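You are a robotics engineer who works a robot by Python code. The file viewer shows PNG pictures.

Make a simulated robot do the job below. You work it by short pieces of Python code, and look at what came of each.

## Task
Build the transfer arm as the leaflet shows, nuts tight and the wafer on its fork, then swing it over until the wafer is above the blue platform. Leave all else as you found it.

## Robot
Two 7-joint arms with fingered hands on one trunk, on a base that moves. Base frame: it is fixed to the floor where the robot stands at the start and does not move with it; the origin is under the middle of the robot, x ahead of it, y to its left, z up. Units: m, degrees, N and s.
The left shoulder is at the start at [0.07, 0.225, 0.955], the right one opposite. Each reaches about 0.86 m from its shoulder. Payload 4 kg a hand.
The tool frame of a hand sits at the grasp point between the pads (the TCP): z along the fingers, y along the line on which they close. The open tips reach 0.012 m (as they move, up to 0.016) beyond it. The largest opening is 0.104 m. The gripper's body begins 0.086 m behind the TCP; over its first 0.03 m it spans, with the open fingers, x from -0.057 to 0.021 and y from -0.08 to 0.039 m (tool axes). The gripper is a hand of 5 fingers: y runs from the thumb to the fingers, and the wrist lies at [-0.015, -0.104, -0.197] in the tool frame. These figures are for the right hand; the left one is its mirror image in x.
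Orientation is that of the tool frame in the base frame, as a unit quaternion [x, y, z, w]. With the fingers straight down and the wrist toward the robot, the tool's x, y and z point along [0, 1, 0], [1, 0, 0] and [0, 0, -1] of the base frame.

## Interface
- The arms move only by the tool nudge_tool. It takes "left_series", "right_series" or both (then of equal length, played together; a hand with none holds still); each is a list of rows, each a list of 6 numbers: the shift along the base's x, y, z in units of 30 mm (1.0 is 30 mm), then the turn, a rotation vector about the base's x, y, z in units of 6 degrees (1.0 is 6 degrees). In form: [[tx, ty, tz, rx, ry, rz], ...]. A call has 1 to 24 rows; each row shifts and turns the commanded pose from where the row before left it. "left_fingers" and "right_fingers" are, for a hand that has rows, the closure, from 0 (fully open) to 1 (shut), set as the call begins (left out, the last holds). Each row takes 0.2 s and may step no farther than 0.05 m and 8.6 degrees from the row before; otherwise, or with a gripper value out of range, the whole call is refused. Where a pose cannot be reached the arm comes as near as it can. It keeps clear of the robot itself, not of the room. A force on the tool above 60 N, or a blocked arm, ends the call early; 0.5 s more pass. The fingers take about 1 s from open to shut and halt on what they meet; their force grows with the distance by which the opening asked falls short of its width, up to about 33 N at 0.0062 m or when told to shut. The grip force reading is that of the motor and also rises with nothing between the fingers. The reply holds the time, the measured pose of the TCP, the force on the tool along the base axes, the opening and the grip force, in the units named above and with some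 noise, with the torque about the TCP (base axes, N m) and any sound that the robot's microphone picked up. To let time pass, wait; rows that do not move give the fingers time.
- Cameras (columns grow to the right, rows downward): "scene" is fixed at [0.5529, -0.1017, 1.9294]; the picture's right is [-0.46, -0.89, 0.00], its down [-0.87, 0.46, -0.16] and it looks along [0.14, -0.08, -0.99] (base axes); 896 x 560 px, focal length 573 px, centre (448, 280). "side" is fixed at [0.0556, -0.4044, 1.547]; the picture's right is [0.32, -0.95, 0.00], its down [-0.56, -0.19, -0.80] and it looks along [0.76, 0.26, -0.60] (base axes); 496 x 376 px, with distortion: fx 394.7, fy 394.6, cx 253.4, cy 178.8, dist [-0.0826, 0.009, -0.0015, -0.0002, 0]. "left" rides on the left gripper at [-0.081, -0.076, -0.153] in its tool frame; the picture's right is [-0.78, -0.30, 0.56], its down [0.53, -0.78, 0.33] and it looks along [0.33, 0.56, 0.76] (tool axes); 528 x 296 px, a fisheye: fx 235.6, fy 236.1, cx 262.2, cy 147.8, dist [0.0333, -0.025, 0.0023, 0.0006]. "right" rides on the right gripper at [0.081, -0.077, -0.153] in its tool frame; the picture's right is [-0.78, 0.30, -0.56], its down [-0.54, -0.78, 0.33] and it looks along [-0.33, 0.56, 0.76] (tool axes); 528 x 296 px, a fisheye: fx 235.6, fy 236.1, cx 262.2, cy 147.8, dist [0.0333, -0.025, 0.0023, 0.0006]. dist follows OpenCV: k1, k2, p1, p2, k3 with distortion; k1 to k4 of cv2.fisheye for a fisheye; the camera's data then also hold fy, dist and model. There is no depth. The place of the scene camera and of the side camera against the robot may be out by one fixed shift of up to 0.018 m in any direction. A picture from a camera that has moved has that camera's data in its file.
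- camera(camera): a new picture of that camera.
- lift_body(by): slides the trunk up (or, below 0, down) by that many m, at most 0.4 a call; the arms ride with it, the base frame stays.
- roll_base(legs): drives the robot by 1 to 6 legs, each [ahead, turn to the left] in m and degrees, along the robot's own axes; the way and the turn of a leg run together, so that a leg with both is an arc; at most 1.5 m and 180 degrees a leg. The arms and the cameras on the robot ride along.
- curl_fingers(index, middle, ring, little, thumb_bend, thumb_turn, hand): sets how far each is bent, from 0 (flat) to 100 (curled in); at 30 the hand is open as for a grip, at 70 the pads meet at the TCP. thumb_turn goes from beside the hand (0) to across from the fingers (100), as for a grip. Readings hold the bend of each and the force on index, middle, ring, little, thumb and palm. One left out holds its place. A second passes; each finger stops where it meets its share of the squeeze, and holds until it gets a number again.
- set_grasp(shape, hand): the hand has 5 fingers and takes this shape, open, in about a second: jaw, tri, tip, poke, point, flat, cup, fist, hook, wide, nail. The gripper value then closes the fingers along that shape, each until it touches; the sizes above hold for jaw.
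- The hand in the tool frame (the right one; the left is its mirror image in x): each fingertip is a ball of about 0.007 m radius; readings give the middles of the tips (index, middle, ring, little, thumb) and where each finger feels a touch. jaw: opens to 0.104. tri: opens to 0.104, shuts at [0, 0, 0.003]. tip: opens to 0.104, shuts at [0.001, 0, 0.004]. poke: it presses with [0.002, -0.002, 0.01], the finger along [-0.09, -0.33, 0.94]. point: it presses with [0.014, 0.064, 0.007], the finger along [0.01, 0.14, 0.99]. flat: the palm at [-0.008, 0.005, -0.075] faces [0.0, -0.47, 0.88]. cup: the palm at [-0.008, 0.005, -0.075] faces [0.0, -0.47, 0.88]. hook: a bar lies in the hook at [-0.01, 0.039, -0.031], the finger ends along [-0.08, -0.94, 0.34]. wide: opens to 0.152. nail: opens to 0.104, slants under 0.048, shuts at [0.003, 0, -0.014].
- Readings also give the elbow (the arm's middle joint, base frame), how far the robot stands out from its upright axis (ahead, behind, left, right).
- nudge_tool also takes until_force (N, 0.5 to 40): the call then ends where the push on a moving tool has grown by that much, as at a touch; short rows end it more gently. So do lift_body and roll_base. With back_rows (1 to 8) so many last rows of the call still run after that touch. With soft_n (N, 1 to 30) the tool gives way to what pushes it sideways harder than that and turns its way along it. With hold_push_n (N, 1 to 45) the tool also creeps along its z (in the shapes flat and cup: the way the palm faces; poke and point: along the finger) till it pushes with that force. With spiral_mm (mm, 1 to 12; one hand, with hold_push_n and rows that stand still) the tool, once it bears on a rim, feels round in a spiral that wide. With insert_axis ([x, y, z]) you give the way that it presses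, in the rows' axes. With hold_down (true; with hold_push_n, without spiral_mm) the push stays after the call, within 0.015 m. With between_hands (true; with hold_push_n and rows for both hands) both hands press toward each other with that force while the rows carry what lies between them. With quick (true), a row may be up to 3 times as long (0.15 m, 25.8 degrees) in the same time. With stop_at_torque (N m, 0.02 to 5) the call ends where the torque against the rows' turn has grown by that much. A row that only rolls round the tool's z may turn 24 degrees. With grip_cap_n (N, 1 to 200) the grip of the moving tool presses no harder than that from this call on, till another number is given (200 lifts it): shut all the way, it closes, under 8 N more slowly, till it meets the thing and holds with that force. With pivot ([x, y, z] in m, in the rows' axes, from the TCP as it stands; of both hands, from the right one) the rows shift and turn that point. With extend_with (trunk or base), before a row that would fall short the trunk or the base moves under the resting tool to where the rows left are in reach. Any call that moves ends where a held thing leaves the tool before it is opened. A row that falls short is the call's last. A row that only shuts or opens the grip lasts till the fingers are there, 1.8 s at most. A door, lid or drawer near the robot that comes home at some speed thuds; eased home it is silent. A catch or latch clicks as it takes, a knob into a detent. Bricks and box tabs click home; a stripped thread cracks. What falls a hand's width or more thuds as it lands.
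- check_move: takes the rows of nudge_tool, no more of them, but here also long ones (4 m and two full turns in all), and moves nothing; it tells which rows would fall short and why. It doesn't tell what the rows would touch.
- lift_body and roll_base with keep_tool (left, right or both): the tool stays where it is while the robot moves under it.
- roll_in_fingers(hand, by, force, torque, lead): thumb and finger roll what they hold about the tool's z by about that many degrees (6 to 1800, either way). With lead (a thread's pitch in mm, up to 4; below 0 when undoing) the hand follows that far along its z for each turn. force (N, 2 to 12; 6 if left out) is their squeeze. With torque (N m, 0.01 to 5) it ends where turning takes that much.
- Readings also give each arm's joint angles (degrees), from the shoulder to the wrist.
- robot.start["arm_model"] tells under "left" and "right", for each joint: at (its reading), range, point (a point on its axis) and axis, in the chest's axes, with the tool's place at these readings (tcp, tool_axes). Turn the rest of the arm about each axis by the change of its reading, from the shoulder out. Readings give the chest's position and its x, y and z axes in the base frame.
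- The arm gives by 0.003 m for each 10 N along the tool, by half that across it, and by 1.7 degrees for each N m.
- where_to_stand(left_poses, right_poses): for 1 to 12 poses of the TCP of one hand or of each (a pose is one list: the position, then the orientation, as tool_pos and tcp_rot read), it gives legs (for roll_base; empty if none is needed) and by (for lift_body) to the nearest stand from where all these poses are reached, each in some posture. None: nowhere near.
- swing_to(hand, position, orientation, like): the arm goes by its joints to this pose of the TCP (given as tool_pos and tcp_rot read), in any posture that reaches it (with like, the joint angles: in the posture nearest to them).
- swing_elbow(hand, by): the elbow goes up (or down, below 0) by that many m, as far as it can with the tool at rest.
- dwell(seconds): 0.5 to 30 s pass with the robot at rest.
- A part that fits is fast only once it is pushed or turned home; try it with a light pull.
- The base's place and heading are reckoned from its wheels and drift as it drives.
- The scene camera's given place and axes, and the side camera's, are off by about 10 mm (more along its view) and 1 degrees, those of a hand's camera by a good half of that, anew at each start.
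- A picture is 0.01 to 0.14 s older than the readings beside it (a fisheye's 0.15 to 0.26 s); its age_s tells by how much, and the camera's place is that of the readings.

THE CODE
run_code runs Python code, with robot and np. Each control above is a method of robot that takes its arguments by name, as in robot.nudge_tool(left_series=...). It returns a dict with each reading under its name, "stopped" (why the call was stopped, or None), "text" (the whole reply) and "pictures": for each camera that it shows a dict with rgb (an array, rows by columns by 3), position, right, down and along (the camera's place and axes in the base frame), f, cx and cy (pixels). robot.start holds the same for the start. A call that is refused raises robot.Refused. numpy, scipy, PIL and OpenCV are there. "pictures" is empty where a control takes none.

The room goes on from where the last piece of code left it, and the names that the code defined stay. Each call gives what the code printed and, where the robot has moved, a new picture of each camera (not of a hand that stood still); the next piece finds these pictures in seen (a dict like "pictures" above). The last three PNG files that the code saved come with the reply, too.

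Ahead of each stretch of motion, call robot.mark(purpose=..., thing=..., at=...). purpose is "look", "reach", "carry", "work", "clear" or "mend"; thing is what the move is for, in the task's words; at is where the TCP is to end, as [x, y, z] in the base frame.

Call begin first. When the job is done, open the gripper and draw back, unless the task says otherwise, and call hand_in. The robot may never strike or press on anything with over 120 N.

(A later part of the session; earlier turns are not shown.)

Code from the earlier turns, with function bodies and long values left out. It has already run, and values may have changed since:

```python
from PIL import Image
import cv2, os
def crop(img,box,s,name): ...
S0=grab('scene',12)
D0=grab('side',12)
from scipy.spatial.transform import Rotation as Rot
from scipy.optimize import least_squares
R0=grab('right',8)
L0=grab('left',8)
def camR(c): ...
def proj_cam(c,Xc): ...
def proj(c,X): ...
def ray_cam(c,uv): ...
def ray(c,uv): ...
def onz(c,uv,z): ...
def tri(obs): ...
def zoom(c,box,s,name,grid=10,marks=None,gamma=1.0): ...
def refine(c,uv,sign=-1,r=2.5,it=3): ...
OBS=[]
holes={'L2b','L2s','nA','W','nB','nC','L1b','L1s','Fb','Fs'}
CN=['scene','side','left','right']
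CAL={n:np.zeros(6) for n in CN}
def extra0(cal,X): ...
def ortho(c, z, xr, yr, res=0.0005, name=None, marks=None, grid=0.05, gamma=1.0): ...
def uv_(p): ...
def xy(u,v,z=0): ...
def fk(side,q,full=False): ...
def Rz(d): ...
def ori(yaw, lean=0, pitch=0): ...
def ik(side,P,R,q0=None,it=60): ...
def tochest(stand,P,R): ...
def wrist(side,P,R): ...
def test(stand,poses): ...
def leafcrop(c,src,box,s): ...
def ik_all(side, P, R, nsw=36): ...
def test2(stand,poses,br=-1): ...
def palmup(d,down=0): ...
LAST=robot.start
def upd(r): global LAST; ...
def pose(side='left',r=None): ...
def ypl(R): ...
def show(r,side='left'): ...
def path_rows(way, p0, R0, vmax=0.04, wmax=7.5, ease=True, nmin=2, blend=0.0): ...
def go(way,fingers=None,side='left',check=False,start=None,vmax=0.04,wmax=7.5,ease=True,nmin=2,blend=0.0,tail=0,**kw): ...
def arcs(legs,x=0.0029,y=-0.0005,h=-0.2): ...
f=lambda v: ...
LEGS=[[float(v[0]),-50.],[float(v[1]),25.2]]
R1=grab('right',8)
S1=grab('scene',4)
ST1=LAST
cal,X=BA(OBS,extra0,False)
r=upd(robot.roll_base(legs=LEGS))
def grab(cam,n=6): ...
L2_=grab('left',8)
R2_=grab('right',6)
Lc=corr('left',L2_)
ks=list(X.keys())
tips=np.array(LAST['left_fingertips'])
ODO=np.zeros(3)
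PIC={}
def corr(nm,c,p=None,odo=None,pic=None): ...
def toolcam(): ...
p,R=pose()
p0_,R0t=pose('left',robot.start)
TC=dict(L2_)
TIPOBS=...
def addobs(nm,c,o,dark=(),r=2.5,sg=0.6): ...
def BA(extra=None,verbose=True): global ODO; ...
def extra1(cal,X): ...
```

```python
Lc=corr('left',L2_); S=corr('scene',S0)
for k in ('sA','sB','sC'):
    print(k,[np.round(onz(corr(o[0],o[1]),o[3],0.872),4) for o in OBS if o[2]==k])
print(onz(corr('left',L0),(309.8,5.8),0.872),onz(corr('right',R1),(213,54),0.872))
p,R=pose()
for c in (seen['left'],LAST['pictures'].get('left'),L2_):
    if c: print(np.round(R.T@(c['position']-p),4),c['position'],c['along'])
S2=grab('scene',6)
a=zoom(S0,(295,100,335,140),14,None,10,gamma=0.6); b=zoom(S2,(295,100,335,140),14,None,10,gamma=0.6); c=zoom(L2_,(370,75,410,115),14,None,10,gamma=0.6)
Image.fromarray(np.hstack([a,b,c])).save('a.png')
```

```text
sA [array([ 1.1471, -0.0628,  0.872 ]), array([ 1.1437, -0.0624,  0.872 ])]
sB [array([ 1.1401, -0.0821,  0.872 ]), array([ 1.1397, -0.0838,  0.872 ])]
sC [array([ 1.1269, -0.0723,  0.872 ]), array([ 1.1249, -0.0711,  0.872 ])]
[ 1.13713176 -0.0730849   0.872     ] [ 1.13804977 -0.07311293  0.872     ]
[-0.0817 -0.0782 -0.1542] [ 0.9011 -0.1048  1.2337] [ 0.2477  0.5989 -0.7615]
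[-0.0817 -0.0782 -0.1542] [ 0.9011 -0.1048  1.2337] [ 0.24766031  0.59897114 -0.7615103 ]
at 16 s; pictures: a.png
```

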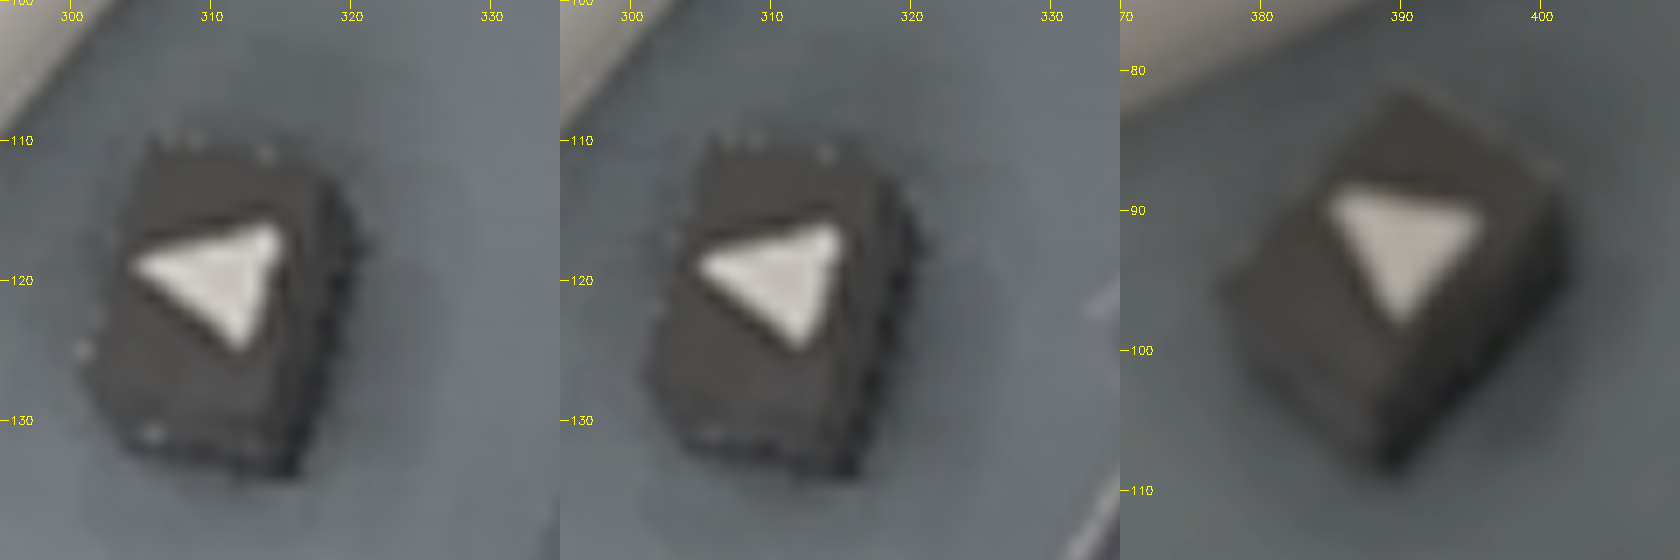

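```python
def orth(M): U,_,Vt=np.linalg.svd(M); return U@Vt
MR={'left':orth((pose()[1].T@camR(L2_)+R0t.T@camR(L0))/2),'right':orth((pose('right',robot.start)[1].T@camR(R0)+pose('right',ST1)[1].T@camR(R1)+pose('right')[1].T@camR(R2_))/3)}
MP={'left':np.array([-0.081,-0.0765,-0.153]),'right':np.array([0.081,-0.0765,-0.153])}
print(MR)
def setpose(c,side,r):
    p,R=pose(side,r); c['raw']=(c['position'].copy(),camR(c)); c['position']=p+R@MP[side]; c['right'],c['down'],c['along']=(R@MR[side]).T; c['tool']=(p,R)
setpose(L0,'left',robot.start); setpose(R0,'right',robot.start); setpose(R1,'right',ST1); setpose(L2_,'left',LAST); setpose(R2_,'right',LAST)
TC['position']=MP['left'].copy(); TC['right'],TC['down'],TC['along']=MR['left'].T
def look(n=6,side='left'):
    c=grab(side,n); setpose(c,side,LAST); return c
for k in('sA','sB','sC'): X[k]=onz(corr('scene',S0),[o[3] for o in OBS if o[2]==k][0],0.872)
def extra1(cal,X): return extra0(cal,X)+[(X['sA'][2]-X['sB'][2])/0.0005,(X['sA'][2]-X['sC'][2])/0.0005,(X['tc'][2]-X['fc'][2])/0.001,(X['sA'][2]-X['nC'][2]-0.004)/0.003]
PIC.clear(); BA(extra1,False); BA(extra1)
```

```text
{'left': array([[-0.77602361,  0.53499585,  0.33401618],
       [-0.29666133, -0.77697508,  0.55524929],
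       [ 0.55657831,  0.33179687,  0.76166359]]), 'right': array([[-0.77503423, -0.53700559, -0.33308698],
       [ 0.29793214, -0.77536588,  0.55681612],
       [-0.55727765,  0.33231424,  0.76092632]])}
scene [-13.8   8.9  -4.3] [ 0.89 -0.02  0.27] sd [6.5 6.1 4.3]
side [-8.3  5.4 -5.2] [-0.15  0.23  0.44] sd [4.9 3.7 4.7]
left [-0.6 -2.4 -9.6] [ 0.28  0.55 -0.09] sd [1.2 1.1 3.1]
right [  1.2   8.3 -11.6] [ 0.01 -0.34 -0.15] sd [2.6 2.5 2.9]
odo [1.  2.8] 0.72 cost 30.7
scene [-14.8   4.5   1.6] [ 0.69 -0.29  0.14] sd [6.3 5.8 4.1]
side [-8.1  4.6  2.9] [-0.13  0.    0.44] sd [4.7 3.6 4.5]
left [-0.7 -2.5 -4.3] [ 0.18  0.24 -0.21] sd [1.  1.1 2.9]
right [-1.4  3.9 -7.6] [ 0.1  -0.5  -0.23] sd [2.5 2.3 2.9]
odo [-1.1  7.4] 0.35 cost 20.2
Fb [0.7767 0.0848 0.8658] [1.6 2.7 3.4] [0.1 0.1 0.1 0.2 0.1 0.1]
Fs [0.7926 0.0856 0.866 ] [1.5 2.6 3.4] [0.  0.  0.1 0.2 0. ]
L1b [ 0.9416 -0.038   0.8695] [1.5 2.3 3.5] [0.1 0.1 0.  0.3 0.3 0.1]
L1s [ 0.9563 -0.0311  0.8695] [1.5 2.3 3.5] [0.  0.1 0.  0.2 0. ]
L2b [ 0.5727 -0.0143  0.868 ] [2.1 3.  3.5] [0.  0.1 0.1 0.1 0.1]
L2s [ 0.5849 -0.0037  0.8679] [2.1 2.9 3.5] [0.  0.1 0.  0.1 0.1]
W [ 0.6818 -0.133   0.8845] [2.  2.5 3.4] [0.1 0.1 0.1 0.2]
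f1 [0.9767 0.1383 0.8586] [1.9 2.9 3.7] [0.2 0.4 0.2 0.3 0.4]
f2 [0.9819 0.056  0.8586] [1.8 2.7 3.7] [0.1 0.2 0.2 0.3 0.1]
f3 [0.8327 0.1028 0.8586] [1.8 2.8 3.7] [0.2 0.3 0.3 0.2]
f4 [0.834  0.0727 0.8587] [1.8 2.7 3.7] [0.1 0.1 0.4 0. ]
fc [ 1.2235 -0.1393  0.8522] [3.9 3.2 4.4] [0.5 1. ]
hdt [ 1.0284 -0.1241  0.957 ] [2.6 2.3 4.8] [0.2 0.5 0.3]
hst [ 1.0245 -0.1393  0.9725] [2.5 2.3 4.7] [0.2 1.  0.6]
knob [ 1.1224 -0.1463  0.9606] [3.7 2.5 4.9] [0.1 0.1 0.3]
nA [ 0.645  -0.0704  0.8709] [1.9 2.7 3.4] [0.1 0.1 0.1 0.1]
nB [ 0.8205 -0.1075  0.8706] [1.6 2.3 3.4] [0.  0.1 0.  0.2 0.3 0.1]
nC [1.042  0.1325 0.8711] [1.9 2.9 3.4] [0.1 0.1 0.1 0.2 0. ]
p1 [ 0.7808 -0.235   0.9646] [2.4 2.4 3.3] [0.3 0.4 0.4 0.2]
p2 [ 0.7753 -0.3133  0.9646] [2.7 2.5 3.3] [0.1 0.2 0.1 0.4]
p3 [ 0.7104 -0.2695  0.9646] [2.5 2.5 3.3] [0.2 0.4 0.1 0.3 0.2]
s1 [ 0.9425 -0.1309  0.8672] [1.8 2.3 3.7] [0.5 0.1 0.3 0.1 0.4 0.3]
s2 [ 0.9827 -0.2124  0.8672] [2.1 2.4 3.7] [0.4 0.2 0.4 0.1 0.4]
s3 [ 0.7903 -0.2061  0.8673] [2.8 2.8 3.7] [0.4 0.5]
sA [ 1.1384 -0.0553  0.8748] [3.2 2.7 4.5] [0.3 0.5]
sB [ 1.1325 -0.0752  0.8748] [3.2 2.7 4.5] [0.4 0.6]
sC [ 1.1189 -0.0644  0.8747] [3.  2.7 4.5] [0.3 0.5]
tc [0.485  0.0501 0.8522] [2.6 3.5 4.3] [0.3 0.2 0.6 0.3]
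at 16 s; pictures: none, as the robot has not moved
```

```python
class _S: pass
def gn(f,x0,it=8,**k):
    x=x0.copy()
    for i in range(it):
        r=f(x); J=np.empty((len(r),len(x)))
        for j in range(len(x)):
            y=x.copy(); y[j]+=1e-6; J[:,j]=(f(y)-r)/1e-6
        w=(1+(r/2)**2)**-0.25
        dx=np.linalg.lstsq(J*w[:,None],-r*w,rcond=None)[0]; x=x+dx
        if np.abs(dx).max()<3e-5: break
    s=_S(); s.x=x; s.jac=J*w[:,None]; s.cost=0.5*np.sum(f(x)**2); return s
import inspect
_ls=least_squares
def BA2(extra=None,verbose=True):
    global least_squares
    least_squares=lambda f,x0,**k: gn(f,x0)
    try: BA(extra,verbose)
    finally: least_squares=_ls
BA2(extra1)
Lc=corr('left',L2_); S=corr('scene',S0); zt=X['tc'][2]
for n,c,p_ in [('wall',Lc,(262,137.5)),('wall',Lc,(330,104.5)),('wall',Lc,(400,70)),('wall',S,(280,127)),('wall',S,(215,205)),('pillar corner',S,(450,147)),('pillar corner',corr('side',D0),(325.5,184)),('pillar corner',corr('right',R1),(238.5,113.5))]:
    q=onz(c,p_,zt); print(n,np.round(q,4),uv_(q))
ortho(Lc,X['sA'][2],(1.08,1.19),(-0.12,-0.01),0.00015,'a.png',grid=0.01,gamma=0.55)
```

```text
scene [-14.    4.4   2.2] [ 0.69 -0.35  0.13] sd [5.4 5.2 3.7]
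side [-7.9  4.9  3.3] [-0.12 -0.01  0.43] sd [4.3 3.3 3.8]
left [-0.7 -2.5 -4. ] [ 0.17  0.23 -0.22] sd [0.9 1.  1.9]
right [-1.5  3.9 -7.3] [ 0.11 -0.51 -0.23] sd [2.2 2.  2. ]
odo [-1.2  7.3] 0.36 cost 23.0
Fb [0.7767 0.0849 0.8656] [1.4 2.2 2.8] [0.1 0.1 0.1 0.2 0.1 0.1]
Fs [0.7926 0.0858 0.8658] [1.4 2.1 2.8] [0.  0.  0.1 0.2 0. ]
L1b [ 0.9416 -0.0378  0.8692] [1.3 1.8 2.8] [0.1 0.1 0.  0.2 0.3 0.1]
L1s [ 0.9563 -0.0309  0.8692] [1.3 1.8 2.8] [0.  0.1 0.  0.2 0. ]
L2b [ 0.5727 -0.0143  0.8678] [2.  2.5 2.9] [0.  0.1 0.1 0.2 0.1]
L2s [ 0.5849 -0.0037  0.8676] [1.9 2.5 2.9] [0.  0.1 0.  0.1 0.1]
W [ 0.6818 -0.1329  0.8842] [1.8 2.1 2.8] [0.1 0.1 0.1 0.2]
f1 [0.9766 0.1385 0.8583] [1.7 2.4 3. ] [0.2 0.4 0.2 0.3 0.4]
f2 [0.9819 0.0562 0.8584] [1.6 2.1 3. ] [0.1 0.2 0.2 0.3 0.1]
f3 [0.8327 0.1029 0.8583] [1.7 2.3 3.1] [0.2 0.3 0.3 0.2]
f4 [0.834  0.0729 0.8584] [1.6 2.2 3.1] [0.1 0.1 0.4 0. ]
fc [ 1.2233 -0.1391  0.8521] [3.5 2.4 3.7] [0.6 0.9]
hdt [ 1.0284 -0.1239  0.9568] [2.3 1.7 4.4] [0.3 0.5 0.3]
hst [ 1.0246 -0.1392  0.9723] [2.3 1.7 4.2] [0.3 0.9 0.6]
knob [ 1.1223 -0.1461  0.9605] [3.4 1.9 4.5] [0.1 0.1 0.3]
nA [ 0.6451 -0.0703  0.8706] [1.8 2.2 2.8] [0.1 0.1 0.1 0.1]
nB [ 0.8205 -0.1074  0.8703] [1.4 1.8 2.7] [0.  0.1 0.1 0.2 0.3 0.1]
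nC [1.042  0.1328 0.8708] [1.7 2.3 2.8] [0.1 0.1 0.1 0.2 0. ]
p1 [ 0.7808 -0.2348  0.9644] [2.1 2.  2.6] [0.3 0.4 0.4 0.1]
p2 [ 0.7753 -0.3131  0.9644] [2.3 2.1 2.7] [0.1 0.2 0.1 0.4]
p3 [ 0.7104 -0.2694  0.9643] [2.2 2.1 2.6] [0.2 0.4 0.1 0.3 0.2]
s1 [ 0.9425 -0.1307  0.867 ] [1.6 1.8 3. ] [0.4 0.2 0.3 0.1 0.4 0.3]
s2 [ 0.9827 -0.2122  0.867 ] [1.8 1.9 3.1] [0.4 0.3 0.4 0.1 0.4]
s3 [ 0.7902 -0.206   0.867 ] [2.4 2.2 3.1] [0.5 0.5]
sA [ 1.1384 -0.055   0.8744] [2.9 2.1 4. ] [0.3 0.5]
sB [ 1.1326 -0.075   0.8744] [2.9 2.1 4. ] [0.4 0.6]
sC [ 1.119  -0.0642  0.8744] [2.7 2.1 4. ] [0.4 0.5]
tc [0.485  0.05   0.8521] [2.5 3.1 3.6] [0.3 0.2 0.6 0.3]
wall [1.0528 0.2015 0.8521] [ 1.036 -0.277]
wall [1.1237 0.0555 0.8521] [ 1.036 -0.439]
wall [ 1.1938 -0.0828  0.8521] [ 1.039 -0.594]
wall [ 1.1568 -0.0035  0.8521] [ 1.04  -0.507]
wall [1.0673 0.1765 0.8521] [ 1.038 -0.306]
pillar corner [ 0.9624 -0.2861  0.8521] [ 0.742 -0.676]
pillar corner [ 0.9683 -0.2955  0.8521] [ 0.743 -0.687]
pillar corner [ 0.9661 -0.2942  0.8521] [ 0.742 -0.685]
at 16 s; pictures: a.png
```

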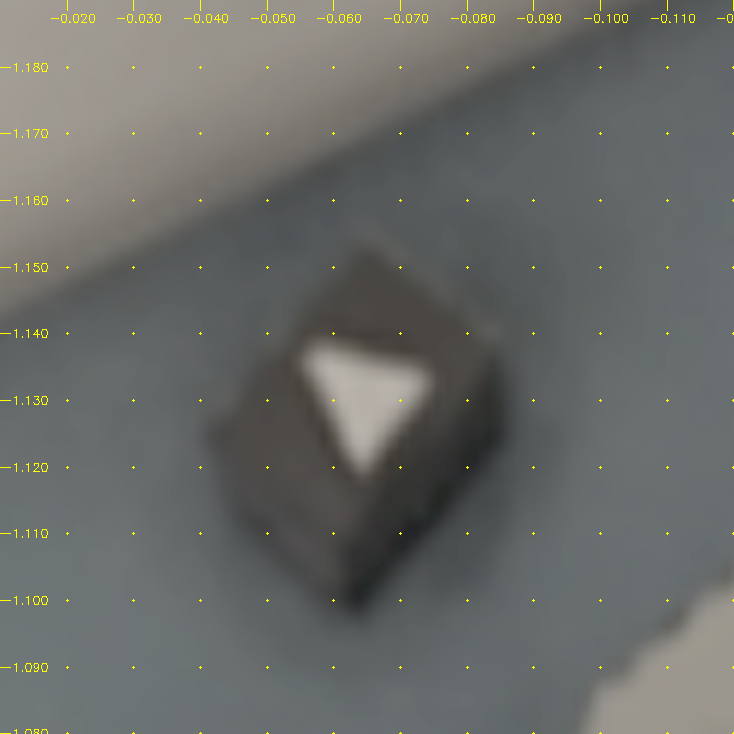

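```python
TH=np.radians(26.1); eu=np.array([np.cos(TH),np.sin(TH),0]); ev=np.array([-np.sin(TH),np.cos(TH),0])
def tcam(): return corr('left',TC,pic=np.zeros(6))
def onx(uv,x):
    c=tcam(); d=ray(c,uv); return c['position']+d*(x-c['position'][0])/d[0]
for n,uv,x in [('MCP out',(195,110),-0.013),('MCP c',(199,127),-0.013),('PIP out',(231,119.5),-0.01),('PIP c',(231,131),-0.01),('DIP out',(244.5,126),-0.008),('DIP c',(243,135),-0.008),('tip',(249.3,138.5),-0.006),('th IP c',(278,254),0),('th IP out',(262,267),0),('th MCP c',(243,240),0),('th MCP out',(232,253),0),('th base',(183,198),0),('th base out',(179,227),0)]:
    print(n,np.round(onx(uv,x),3))
ll=np.array([[-0.006,0.058,0.003]])
zoom(D0,(0,55,110,180),9,'a.png',10,gamma=0.7)
zoom(S1,(600,300,800,500),5,'b.png',20,gamma=0.8)
print([uv_(q) for q in [(1.0528,0.2015),(1.1237,0.0555),(1.1938,-0.0828),(1.1568,-0.0035),(0.9683,-0.2955),(1.132,-0.063),X['nC'],X['hst'],X['knob']]])
```

```text
MCP out [-0.013  0.038 -0.076]
MCP c [-0.013  0.024 -0.075]
PIP out [-0.01   0.06  -0.029]
PIP c [-0.01   0.044 -0.034]
DIP out [-0.008  0.068 -0.004]
DIP c [-0.008  0.052 -0.013]
tip [-0.006  0.056  0.001]
th IP c [ 0.    -0.051 -0.006]
th IP out [ 0.    -0.059 -0.031]
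th MCP c [ 0.    -0.041 -0.042]
th MCP out [ 0.    -0.049 -0.055]
th base [ 0.    -0.021 -0.083]
th base out [ 0.    -0.037 -0.089]
[array([ 1.034, -0.282]), array([ 1.034, -0.445]), array([ 1.036, -0.6  ]), array([ 1.037, -0.512]), array([ 0.74 , -0.691]), array([ 0.989, -0.555]), array([ 0.994, -0.339]), array([ 0.859, -0.576]), array([ 0.944, -0.625])]
at 16 s; pictures: a.png, b.png
```

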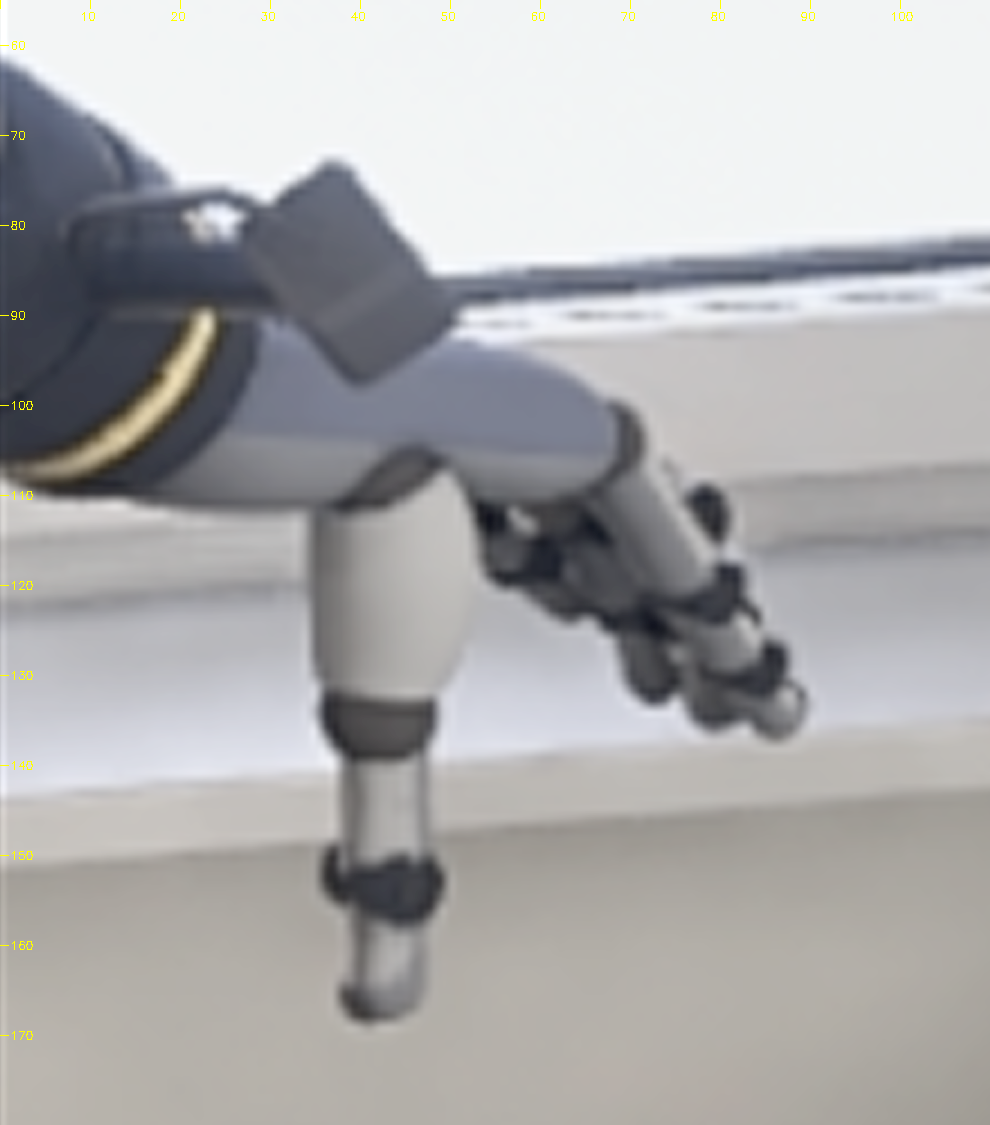

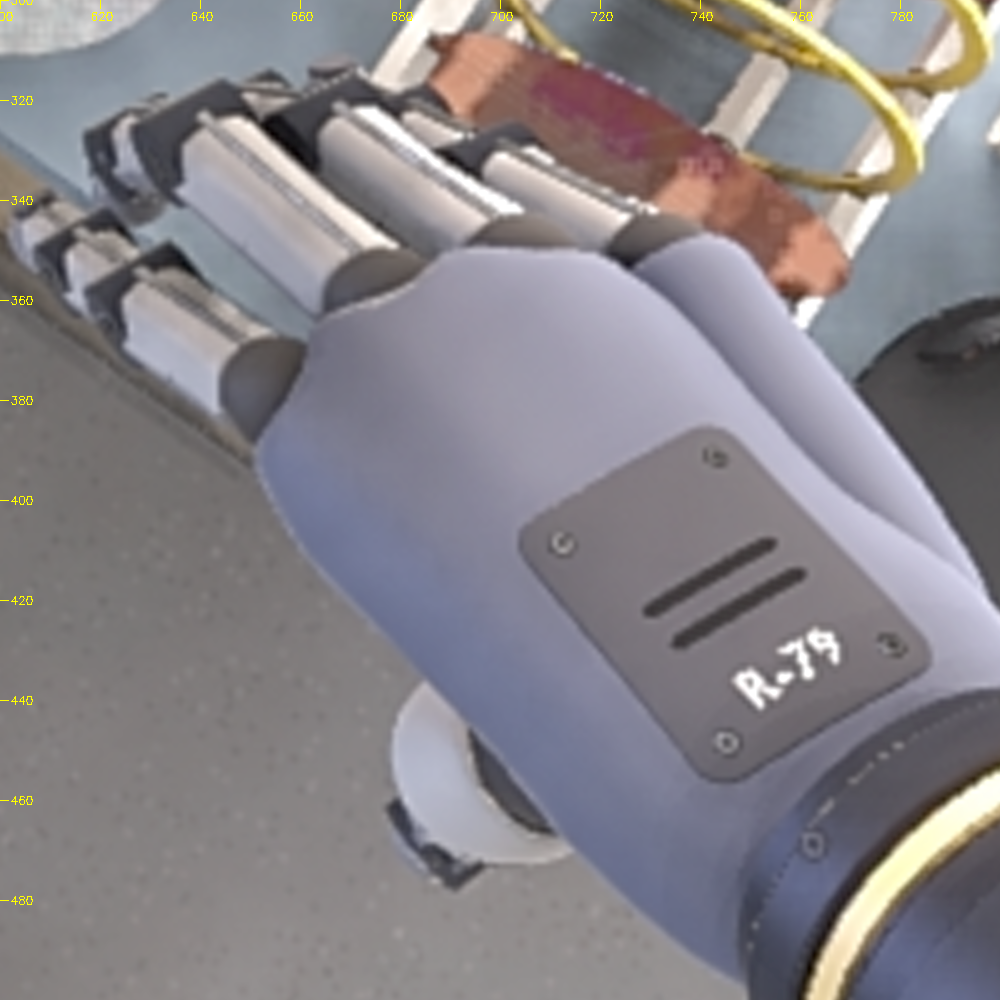

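```python
def handmodel(gap,others=None):
    S_=[]; yt=gap/2+0.007
    for i,(n,xm,xt,zt_,p0,k) in enumerate([('idx',-0.013,-0.006,0.004,0.033,0.26),('mid',0.009,0.011,0.004,0.043,0.36),('ring',0.029,0.028,0,0.040,0.34),('lit',0.046,0.043,-0.016,0.032,0.36)]):
        y=yt if (others is None or i==0) else others
        S_.append((n+'MCP',(xm,0.028 if i<3 else 0.02,-0.075),0.012))
        if y<0: continue
        py=p0+k*(y-0.007)
        S_+= [(n+'PIP',((xm+xt)/2,py,-0.035+zt_-0.004),0.0105),(n+'DIP',(xt,(py+y)/2+0.003,zt_-0.016),0.009),(n+'tip',(xt,y,zt_),0.007)]
    S_+=[('thtip',(0,-yt,0.003),0.0075),('thIP',(0,-yt*0.75-0.012,-0.014),0.010),('thMCP',(0,-yt*0.4-0.022,-0.045),0.013),('thenar',(0,-yt*0.2-0.022,-0.07),0.019)]
    for x in(-0.002,0.018,0.038):
        for y,z in[(0.012,-0.09),(-0.012,-0.102),(-0.035,-0.115)]: S_.append(('palm',(x,y,z),0.021))
    w=np.array([0.015,-0.104,-0.197])
    S_+=[('wrist',w,0.048),('cuff',w+0.05*np.array([0,.6,.8]),0.042),('cuff',w+0.08*np.array([0,.6,.8]),0.038),('cam',MP['left']-0.015*MR['left'][:,2],0.028),('bracket',(-0.05,-0.08,-0.16),0.01)]
    return S_
ZT=0.852; UW=1.035; VP=-0.688; HUB=np.array([1.026,-0.139])
def cyl(c,r,z0,z1):
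    def f(P):
        a=np.hypot(P[0]-c[0],P[1]-c[1])-r; b=max(P[2]-z1,z0-P[2])
        return np.hypot(max(a,0),max(b,0))+min(max(a,b),0)
    return f
def slab(a,b,r,z0,z1):
    a=np.array(a[:2]); b=np.array(b[:2])
    def f(P):
        t=np.clip((P[:2]-a)@(b-a)/((b-a)@(b-a)),0,1); return cyl(a+t*(b-a),r,z0,z1)(P)
    return f
def pillar(P):
    a=0.74-P@eu; b=P@ev-VP
    return np.hypot(max(a,0),max(b,0))+min(max(a,b),0)
def sill(P):
    d=np.array([0.96-P@eu,-0.275-P@ev,P[2]-0.95]); return np.linalg.norm(np.maximum(d,0))+min(d.max(),0)
OB={'wall':lambda P:UW-P@eu,'pillar':pillar,'table':lambda P:P[2]-ZT,'hub':cyl(HUB,0.046,0.8,0.947),'hstud':cyl(HUB,0.005,0.8,0.975),'knob':cyl(X['knob'],0.011,0.92,0.961),'lever':slab(HUB,X['knob'],0.006,0.92,0.94),'plate':slab(HUB,(0.755,-0.272),0.07,0.8,0.865),'platform':cyl((0.7555,-0.2724),0.082,0.94,0.967),'sill':sill}
def clear(P,R,gap,others=None,ob=None,n=6,pr=True):
    res=[]
    for k,f in (ob or OB).items():
        d,nm=min((f(np.array(P)+R@np.array(c))-r,nm) for nm,c,r in handmodel(gap,others)); res.append((round(d*1000,1),k,nm))
    res.sort()
    if pr: print([(float(a),b,c) for a,b,c in res[:n]])
    return res
for l,pi_ in[(15,12),(20,12),(20,15),(10,15)]:
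    print(l,pi_); clear((1.131,-0.062,ZT+0.017),ori(53,l,pi_),0.042)
print('nC')
for y,l,pi_ in[(26,0,12),(45,15,12),(60,20,12),(80,25,8),(100,25,0),(-64,-35,0),(-40,-30,10)]:
    print(y,l,pi_); clear((X['nC'][0],X['nC'][1],ZT+0.014),ori(y,l,pi_),0.04,others=-1 if y>0 else None,n=4)
Rs=ori(53,17,13)
go([((1.07,-0.045,0.99),Rs),((1.12,-0.066,0.92),Rs),((1.131,-0.062,0.869),Rs)],check=True)
```

```text
15 12
[(-9.5, 'hstud', 'cuff'), (-5.8, 'hub', 'cuff'), (0.8, 'table', 'thtip'), (6.3, 'wall', 'midPIP'), (16.0, 'lever', 'cuff'), (16.0, 'pillar', 'cam')]
20 12
[(-10.1, 'hub', 'cuff'), (-4.6, 'hstud', 'cuff'), (0.9, 'table', 'thtip'), (7.1, 'wall', 'midPIP'), (17.4, 'plate', 'thIP'), (17.8, 'lever', 'cuff')]
20 15
[(-14.7, 'hub', 'cuff'), (-10.1, 'hstud', 'cuff'), (-0.5, 'table', 'thtip'), (8.8, 'wall', 'idxDIP'), (11.5, 'lever', 'cuff'), (16.5, 'plate', 'thIP')]
10 15
[(-18.3, 'hstud', 'cuff'), (-6.5, 'hub', 'cuff'), (-1.1, 'pillar', 'cam'), (-0.6, 'table', 'thtip'), (7.3, 'wall', 'midPIP'), (8.2, 'lever', 'cuff')]
nC
26 0 12
[(-2.0, 'table', 'thtip'), (-0.5, 'wall', 'idxDIP'), (5.9, 'sill', 'palm'), (95.0, 'hub', 'cam')]
45 15 12
[(-12.2, 'sill', 'palm'), (-1.9, 'table', 'thtip'), (0.6, 'wall', 'idxDIP'), (112.9, 'hub', 'cam')]
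60 20 12
[(-9.6, 'sill', 'litMCP'), (-1.9, 'table', 'thtip'), (4.4, 'wall', 'idxDIP'), (109.0, 'hub', 'cam')]
80 25 8
[(0.0, 'table', 'thtip'), (1.9, 'sill', 'ringMCP'), (11.9, 'wall', 'idxDIP'), (116.6, 'hub', 'wrist')]
100 25 0
[(3.8, 'table', 'thtip'), (13.3, 'sill', 'ringMCP'), (19.5, 'wall', 'idxtip'), (101.5, 'hub', 'wrist')]
-64 -35 0
[(0.3, 'table', 'idxtip'), (7.6, 'sill', 'cuff'), (7.8, 'wall', 'littip'), (146.7, 'plate', 'midPIP')]
-40 -30 10
[(-1.2, 'wall', 'littip'), (-0.7, 'table', 'thtip'), (16.3, 'sill', 'palm'), (153.9, 'plate', 'idxMCP')]
10 rows: every row is in reach
left fingertips at the last pose, as now bent (base frame): [[1.17, -0.021, 0.882], [1.159, -0.009, 0.876], [1.145, 0.002, 0.875], [1.126, 0.009, 0.888], [1.097, -0.108, 0.854]]
at 16 s; pictures: scene, side
```

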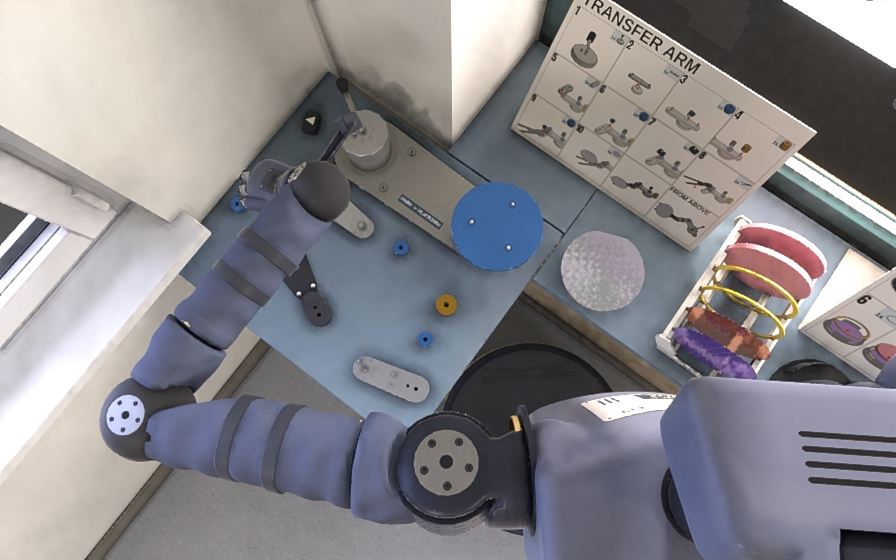

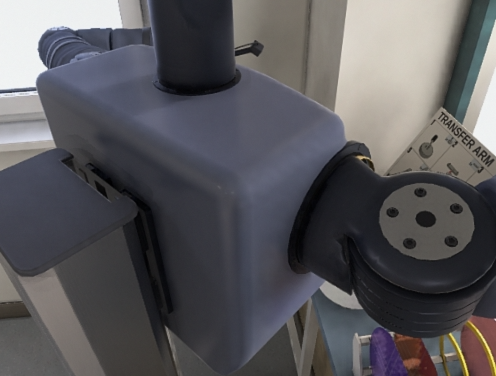

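```python
def oldpose(p,R):
    Q=Rz(np.degrees(ODO[2])); c0=np.array([0.32,-0.21,0]); return Q@(p-c0)+c0+[ODO[0],ODO[1],0],Q@R
def overlay(c,p,R,box,s,name,gap=0.104,mirror=False,model=None):
    o=zoom(c,box,s,None,20,gamma=0.7)
    for nm,cc,r in (model or handmodel(gap)):
        cc=np.array(cc,float)*([-1,1,1] if mirror else 1); P=p+R@cc; d=P-c['position']; d/=np.linalg.norm(d)
        a=np.cross(d,[0,0.3,1]); a/=np.linalg.norm(a); b=np.cross(d,a); t=np.linspace(0,2*np.pi,24)
        uv=(proj(c,P+r*(np.outer(np.cos(t),a)+np.outer(np.sin(t),b)))-box[:2])*s
        cv2.polylines(o,[np.int32(uv)],True,(255,0,0) if nm not in('cuff','wrist') else (0,255,0),1)
    if name: Image.fromarray(o).save(name)
    return o
p,R=oldpose(*pose('left',robot.start))
overlay(corr('side',D0),p,R,(0,50,110,180),8,'a.png')
overlay(corr('right',R1),p,R,(0,10,90,110),9,'b.png')
p,R=oldpose(*pose('right',robot.start))
overlay(corr('scene',S0),p,R,(530,330,730,530),5,'c.png',mirror=True);
```

```text
at 16 s; pictures: a.png, b.png, c.png
```

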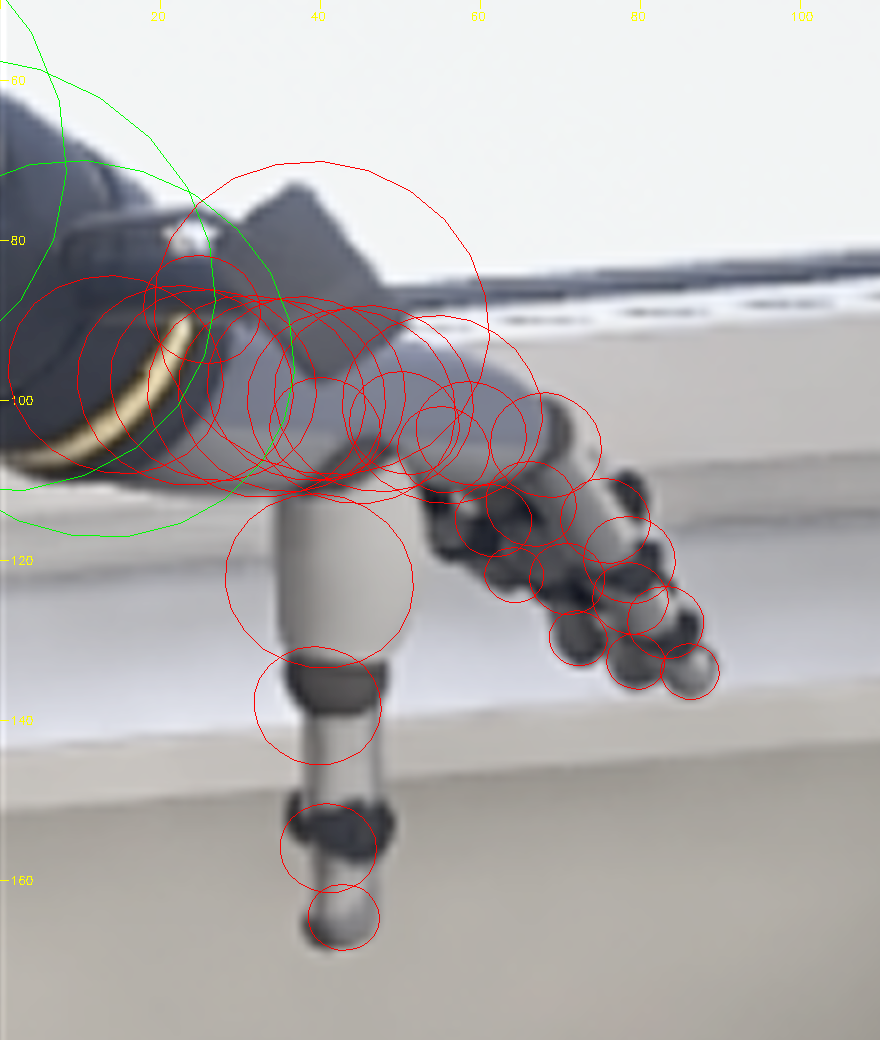

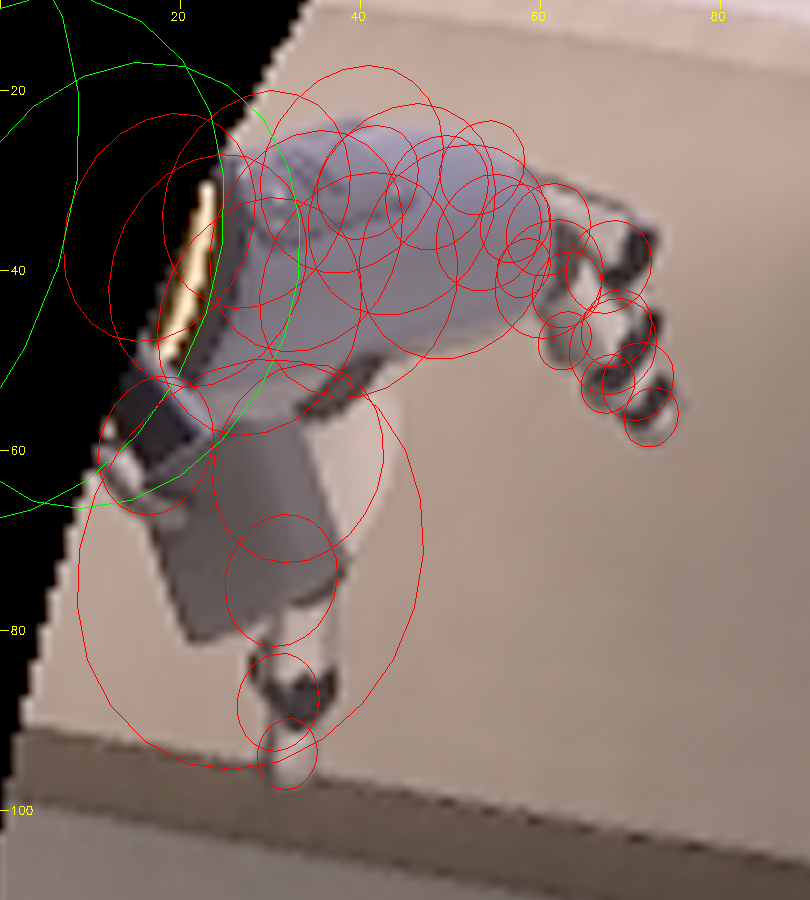

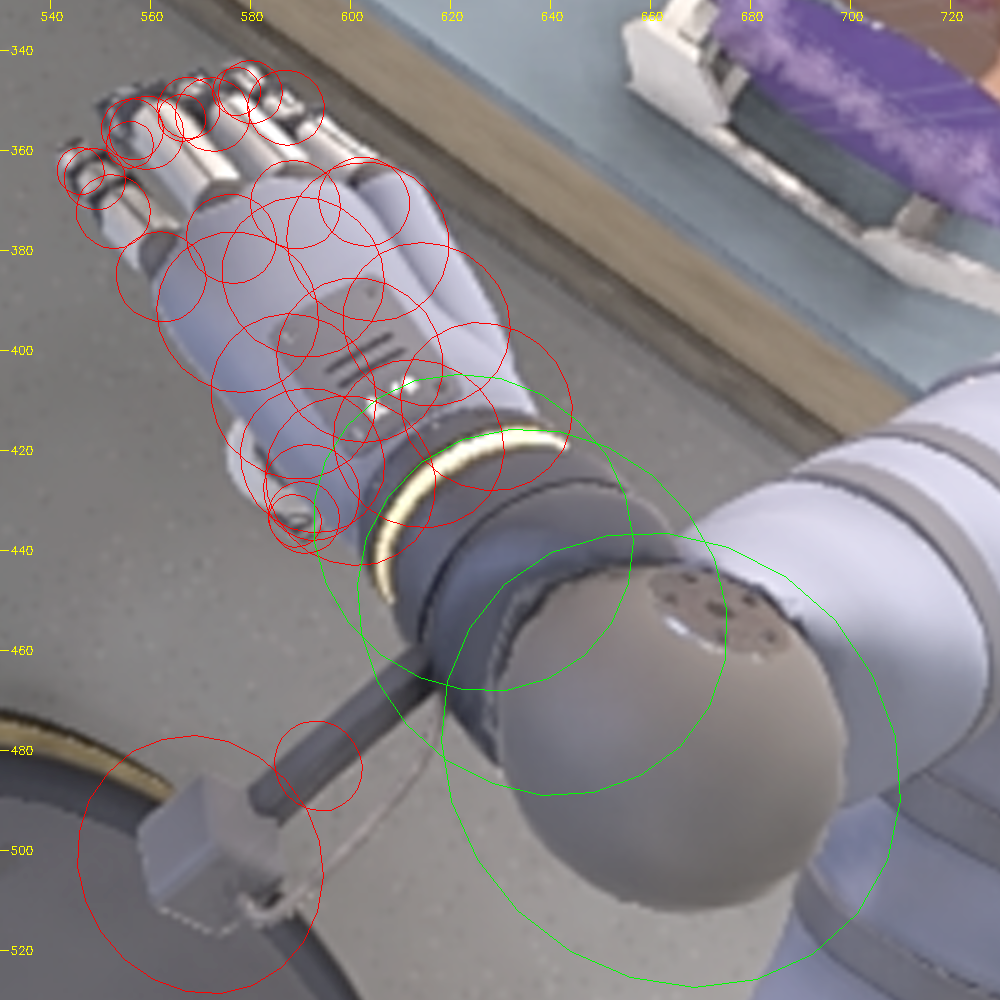

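```python
def handmodel(gap,others=None):
    S_=[]; yt=gap/2+0.007
    for i,(n,xm,ym,xt,zt_,p0,k) in enumerate([('idx',-0.012,0.027,-0.006,0.004,0.033,0.26),('mid',0.009,0.034,0.011,0.004,0.046,0.35),('ring',0.029,0.029,0.028,0,0.040,0.34),('lit',0.046,0.02,0.043,-0.016,0.032,0.36)]):
        y=yt if (others is None or i==0) else others
        S_.append((n+'MCP',(xm,ym,-0.075),0.011))
        if y<0: continue
        py=p0+k*(y-0.007)
        S_+= [(n+'PIP',((xm+xt)/2,py,-0.037+zt_-0.004),0.010),(n+'DIP',(xt,(py+y)/2+0.003,zt_-0.016),0.009),(n+'tip',(xt,y,zt_),0.007)]
    S_+=[('thtip',(0,-yt,0.003),0.0075),('thIP',(0,-yt*0.75-0.010,-0.016),0.010),('thMCP',(0,-yt*0.4-0.019,-0.045),0.012),('thenar',(0,-yt*0.2-0.019,-0.07),0.016)]
    for x in(-0.002,0.018,0.037):
        for y,z in[(0.012,-0.09),(-0.012,-0.102),(-0.035,-0.115)]: S_.append(('palm',(x,y,z),0.02))
    w=np.array([0.015,-0.104,-0.197]); ax=np.array([0,.6,.8]); e2=np.array([0,-.8,.6]); e1=np.array([1.,0,0])
    for t,rr in[(0.08,0.034),(0.06,0.036),(0.035,0.036)]:
        for a in np.radians(np.arange(0,360,30)): S_.append(('cuff',w+t*ax+(rr-0.01)*(np.cos(a)*e1+np.sin(a)*e2),0.0105))
    S_+=[('wrist',w,0.039),('cam',MP['left']-0.013*MR['left'][:,2],0.019),('bracket',(-0.05,-0.083,-0.162),0.008),('bracket',(-0.03,-0.08,-0.162),0.008)]
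    return S_
for y,l,pi_ in[(53,0,12),(53,8,10),(53,15,12),(53,15,8),(53,25,8),(53,35,8),(53,40,10),(45,20,10),(60,15,8),(60,25,8)]:
    R=ori(y,l,pi_); z=ZT+0.001-min((R@np.array(c))[2]-r for n,c,r in handmodel(0.04))
    print(y,l,pi_,round(z-ZT,4),end=' '); clear((1.131,-0.062,z),R,0.04,n=5)
```

```text
53 0 12 0.017 [(-12.7, 'pillar', 'cam'), (1.0, 'table', 'thtip'), (1.8, 'wall', 'midPIP'), (3.2, 'hstud', 'cuff'), (11.9, 'hub', 'cuff')]
53 8 10 0.0161 [(1.0, 'table', 'thtip'), (1.2, 'hstud', 'cuff'), (2.3, 'wall', 'midPIP'), (9.7, 'pillar', 'cam'), (11.2, 'hub', 'cuff')]
53 15 12 0.0169 [(-1.3, 'hstud', 'cuff'), (1.0, 'table', 'thtip'), (3.4, 'hub', 'cuff'), (5.2, 'wall', 'midPIP'), (20.2, 'lever', 'cuff')]
53 15 8 0.0151 [(1.0, 'table', 'thtip'), (2.6, 'wall', 'midPIP'), (7.4, 'hstud', 'cuff'), (7.9, 'hub', 'cuff'), (21.3, 'plate', 'thIP')]
53 25 8 0.016 [(0.2, 'hub', 'cuff'), (1.0, 'table', 'ringtip'), (4.6, 'wall', 'midPIP'), (15.7, 'hstud', 'cuff'), (20.6, 'plate', 'thIP')]
53 35 8 0.0201 [(0.9, 'hub', 'cuff'), (1.0, 'table', 'ringtip'), (6.2, 'wall', 'midPIP'), (21.5, 'plate', 'thIP'), (32.8, 'hstud', 'cuff')]
53 40 10 0.021 [(0.3, 'hub', 'cuff'), (1.0, 'table', 'ringtip'), (7.5, 'wall', 'midDIP'), (20.5, 'plate', 'thIP'), (38.5, 'hstud', 'bracket')]
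45 20 10 0.016 [(-0.5, 'wall', 'midPIP'), (1.0, 'table', 'thtip'), (2.8, 'hub', 'cuff'), (20.1, 'plate', 'thIP'), (20.6, 'hstud', 'cuff')]
60 15 8 0.0151 [(-0.6, 'hstud', 'cuff'), (1.0, 'table', 'thtip'), (7.6, 'wall', 'midPIP'), (7.9, 'hub', 'cuff'), (20.9, 'lever', 'cuff')]
60 25 8 0.016 [(-2.8, 'hub', 'cuff'), (1.0, 'table', 'ringtip'), (2.9, 'hstud', 'cuff'), (9.7, 'wall', 'idxDIP'), (21.3, 'lever', 'cuff')]
at 16 s; pictures: none, as the robot has not moved
```

```python
Rs=ori(55,14,8)
def pathclear(way,gap,others=None,ob=None,start=None,n=4):
    p0,R0=start or pose(); rows=path_rows(way,p0,R0,0.01,3,False); p=p0.copy(); R=R0.copy(); worst={}
    for r in rows:
        p=p+np.array(r[:3])*0.03; R=Rot.from_rotvec(np.radians(np.array(r[3:])*6)).as_matrix()@R
        for d,k,nm in clear(p,R,gap,others,ob,pr=False):
            if k not in worst or d<worst[k][0]: worst[k]=(float(d),k,nm,np.round(p,3).tolist())
    print(sorted(worst.values())[:n])
way=[((1.07,-0.045,0.98),Rs),((1.118,-0.062,0.915),Rs)]
pathclear(way,0.04)
robot.mark(purpose="reach",thing="sensor",at=[1.13,-0.063,0.868])
r=go(way,fingers=0.615,blend=1.0,tail=1); print(r['left_fingertips'],r['left_bend'])
L3=look(); Lc=corr('left',L3)
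ks=[k for k in X]; zoom(L3,(130,0,528,296),3.8,'a.png',20,marks=proj(Lc,[X[k] for k in ks]),gamma=0.7)
p,R=pose(); overlay(Lc,p,R,(170,100,370,290),6,'b.png',gap=r['left_finger_gap'],model=[m for m in handmodel(r['left_finger_gap']) if m[0][:3] in('idx','mid','rin','tht','thI','thM')]);
```

```text
[(15.4, 'wall', 'midPIP', [1.118, -0.062, 0.915]), (22.9, 'hub', 'thIP', [1.095, -0.054, 0.946]), (31.4, 'pillar', 'cam', [1.118, -0.062, 0.915]), (35.8, 'hstud', 'cuff', [1.118, -0.062, 0.915])]
t 17.8 stop: None | pos [ 1.1182 -0.0618  0.9132] yaw/lean/pitch [54.75 13.85  8.17] F [0.5, 0.3, 0.7] M [0.02, 0.0, -0.01] gap 0.0405 grip 0.0
   q [61.3, 40.1, -79.4, 59.3, 25.8, -72.4, 117.6] elbow [0.766, 0.0526, 1.1878] ff [0.0, 0.0, 0.0, 0.0, 0.0, 0.1] chest z 1.3123
[[-0.0061, 0.0269, 0.004], [0.0103, 0.0274, 0.0036], [0.0271, 0.0275, -0.0009], [0.0424, 0.0302, -0.0113], [0.0, -0.0284, 0.0029]] [54.0, 54.0, 54.0, 55.0, 54.0, 100.0]
at 18 s; pictures: scene, left, side, a.png, b.png
```

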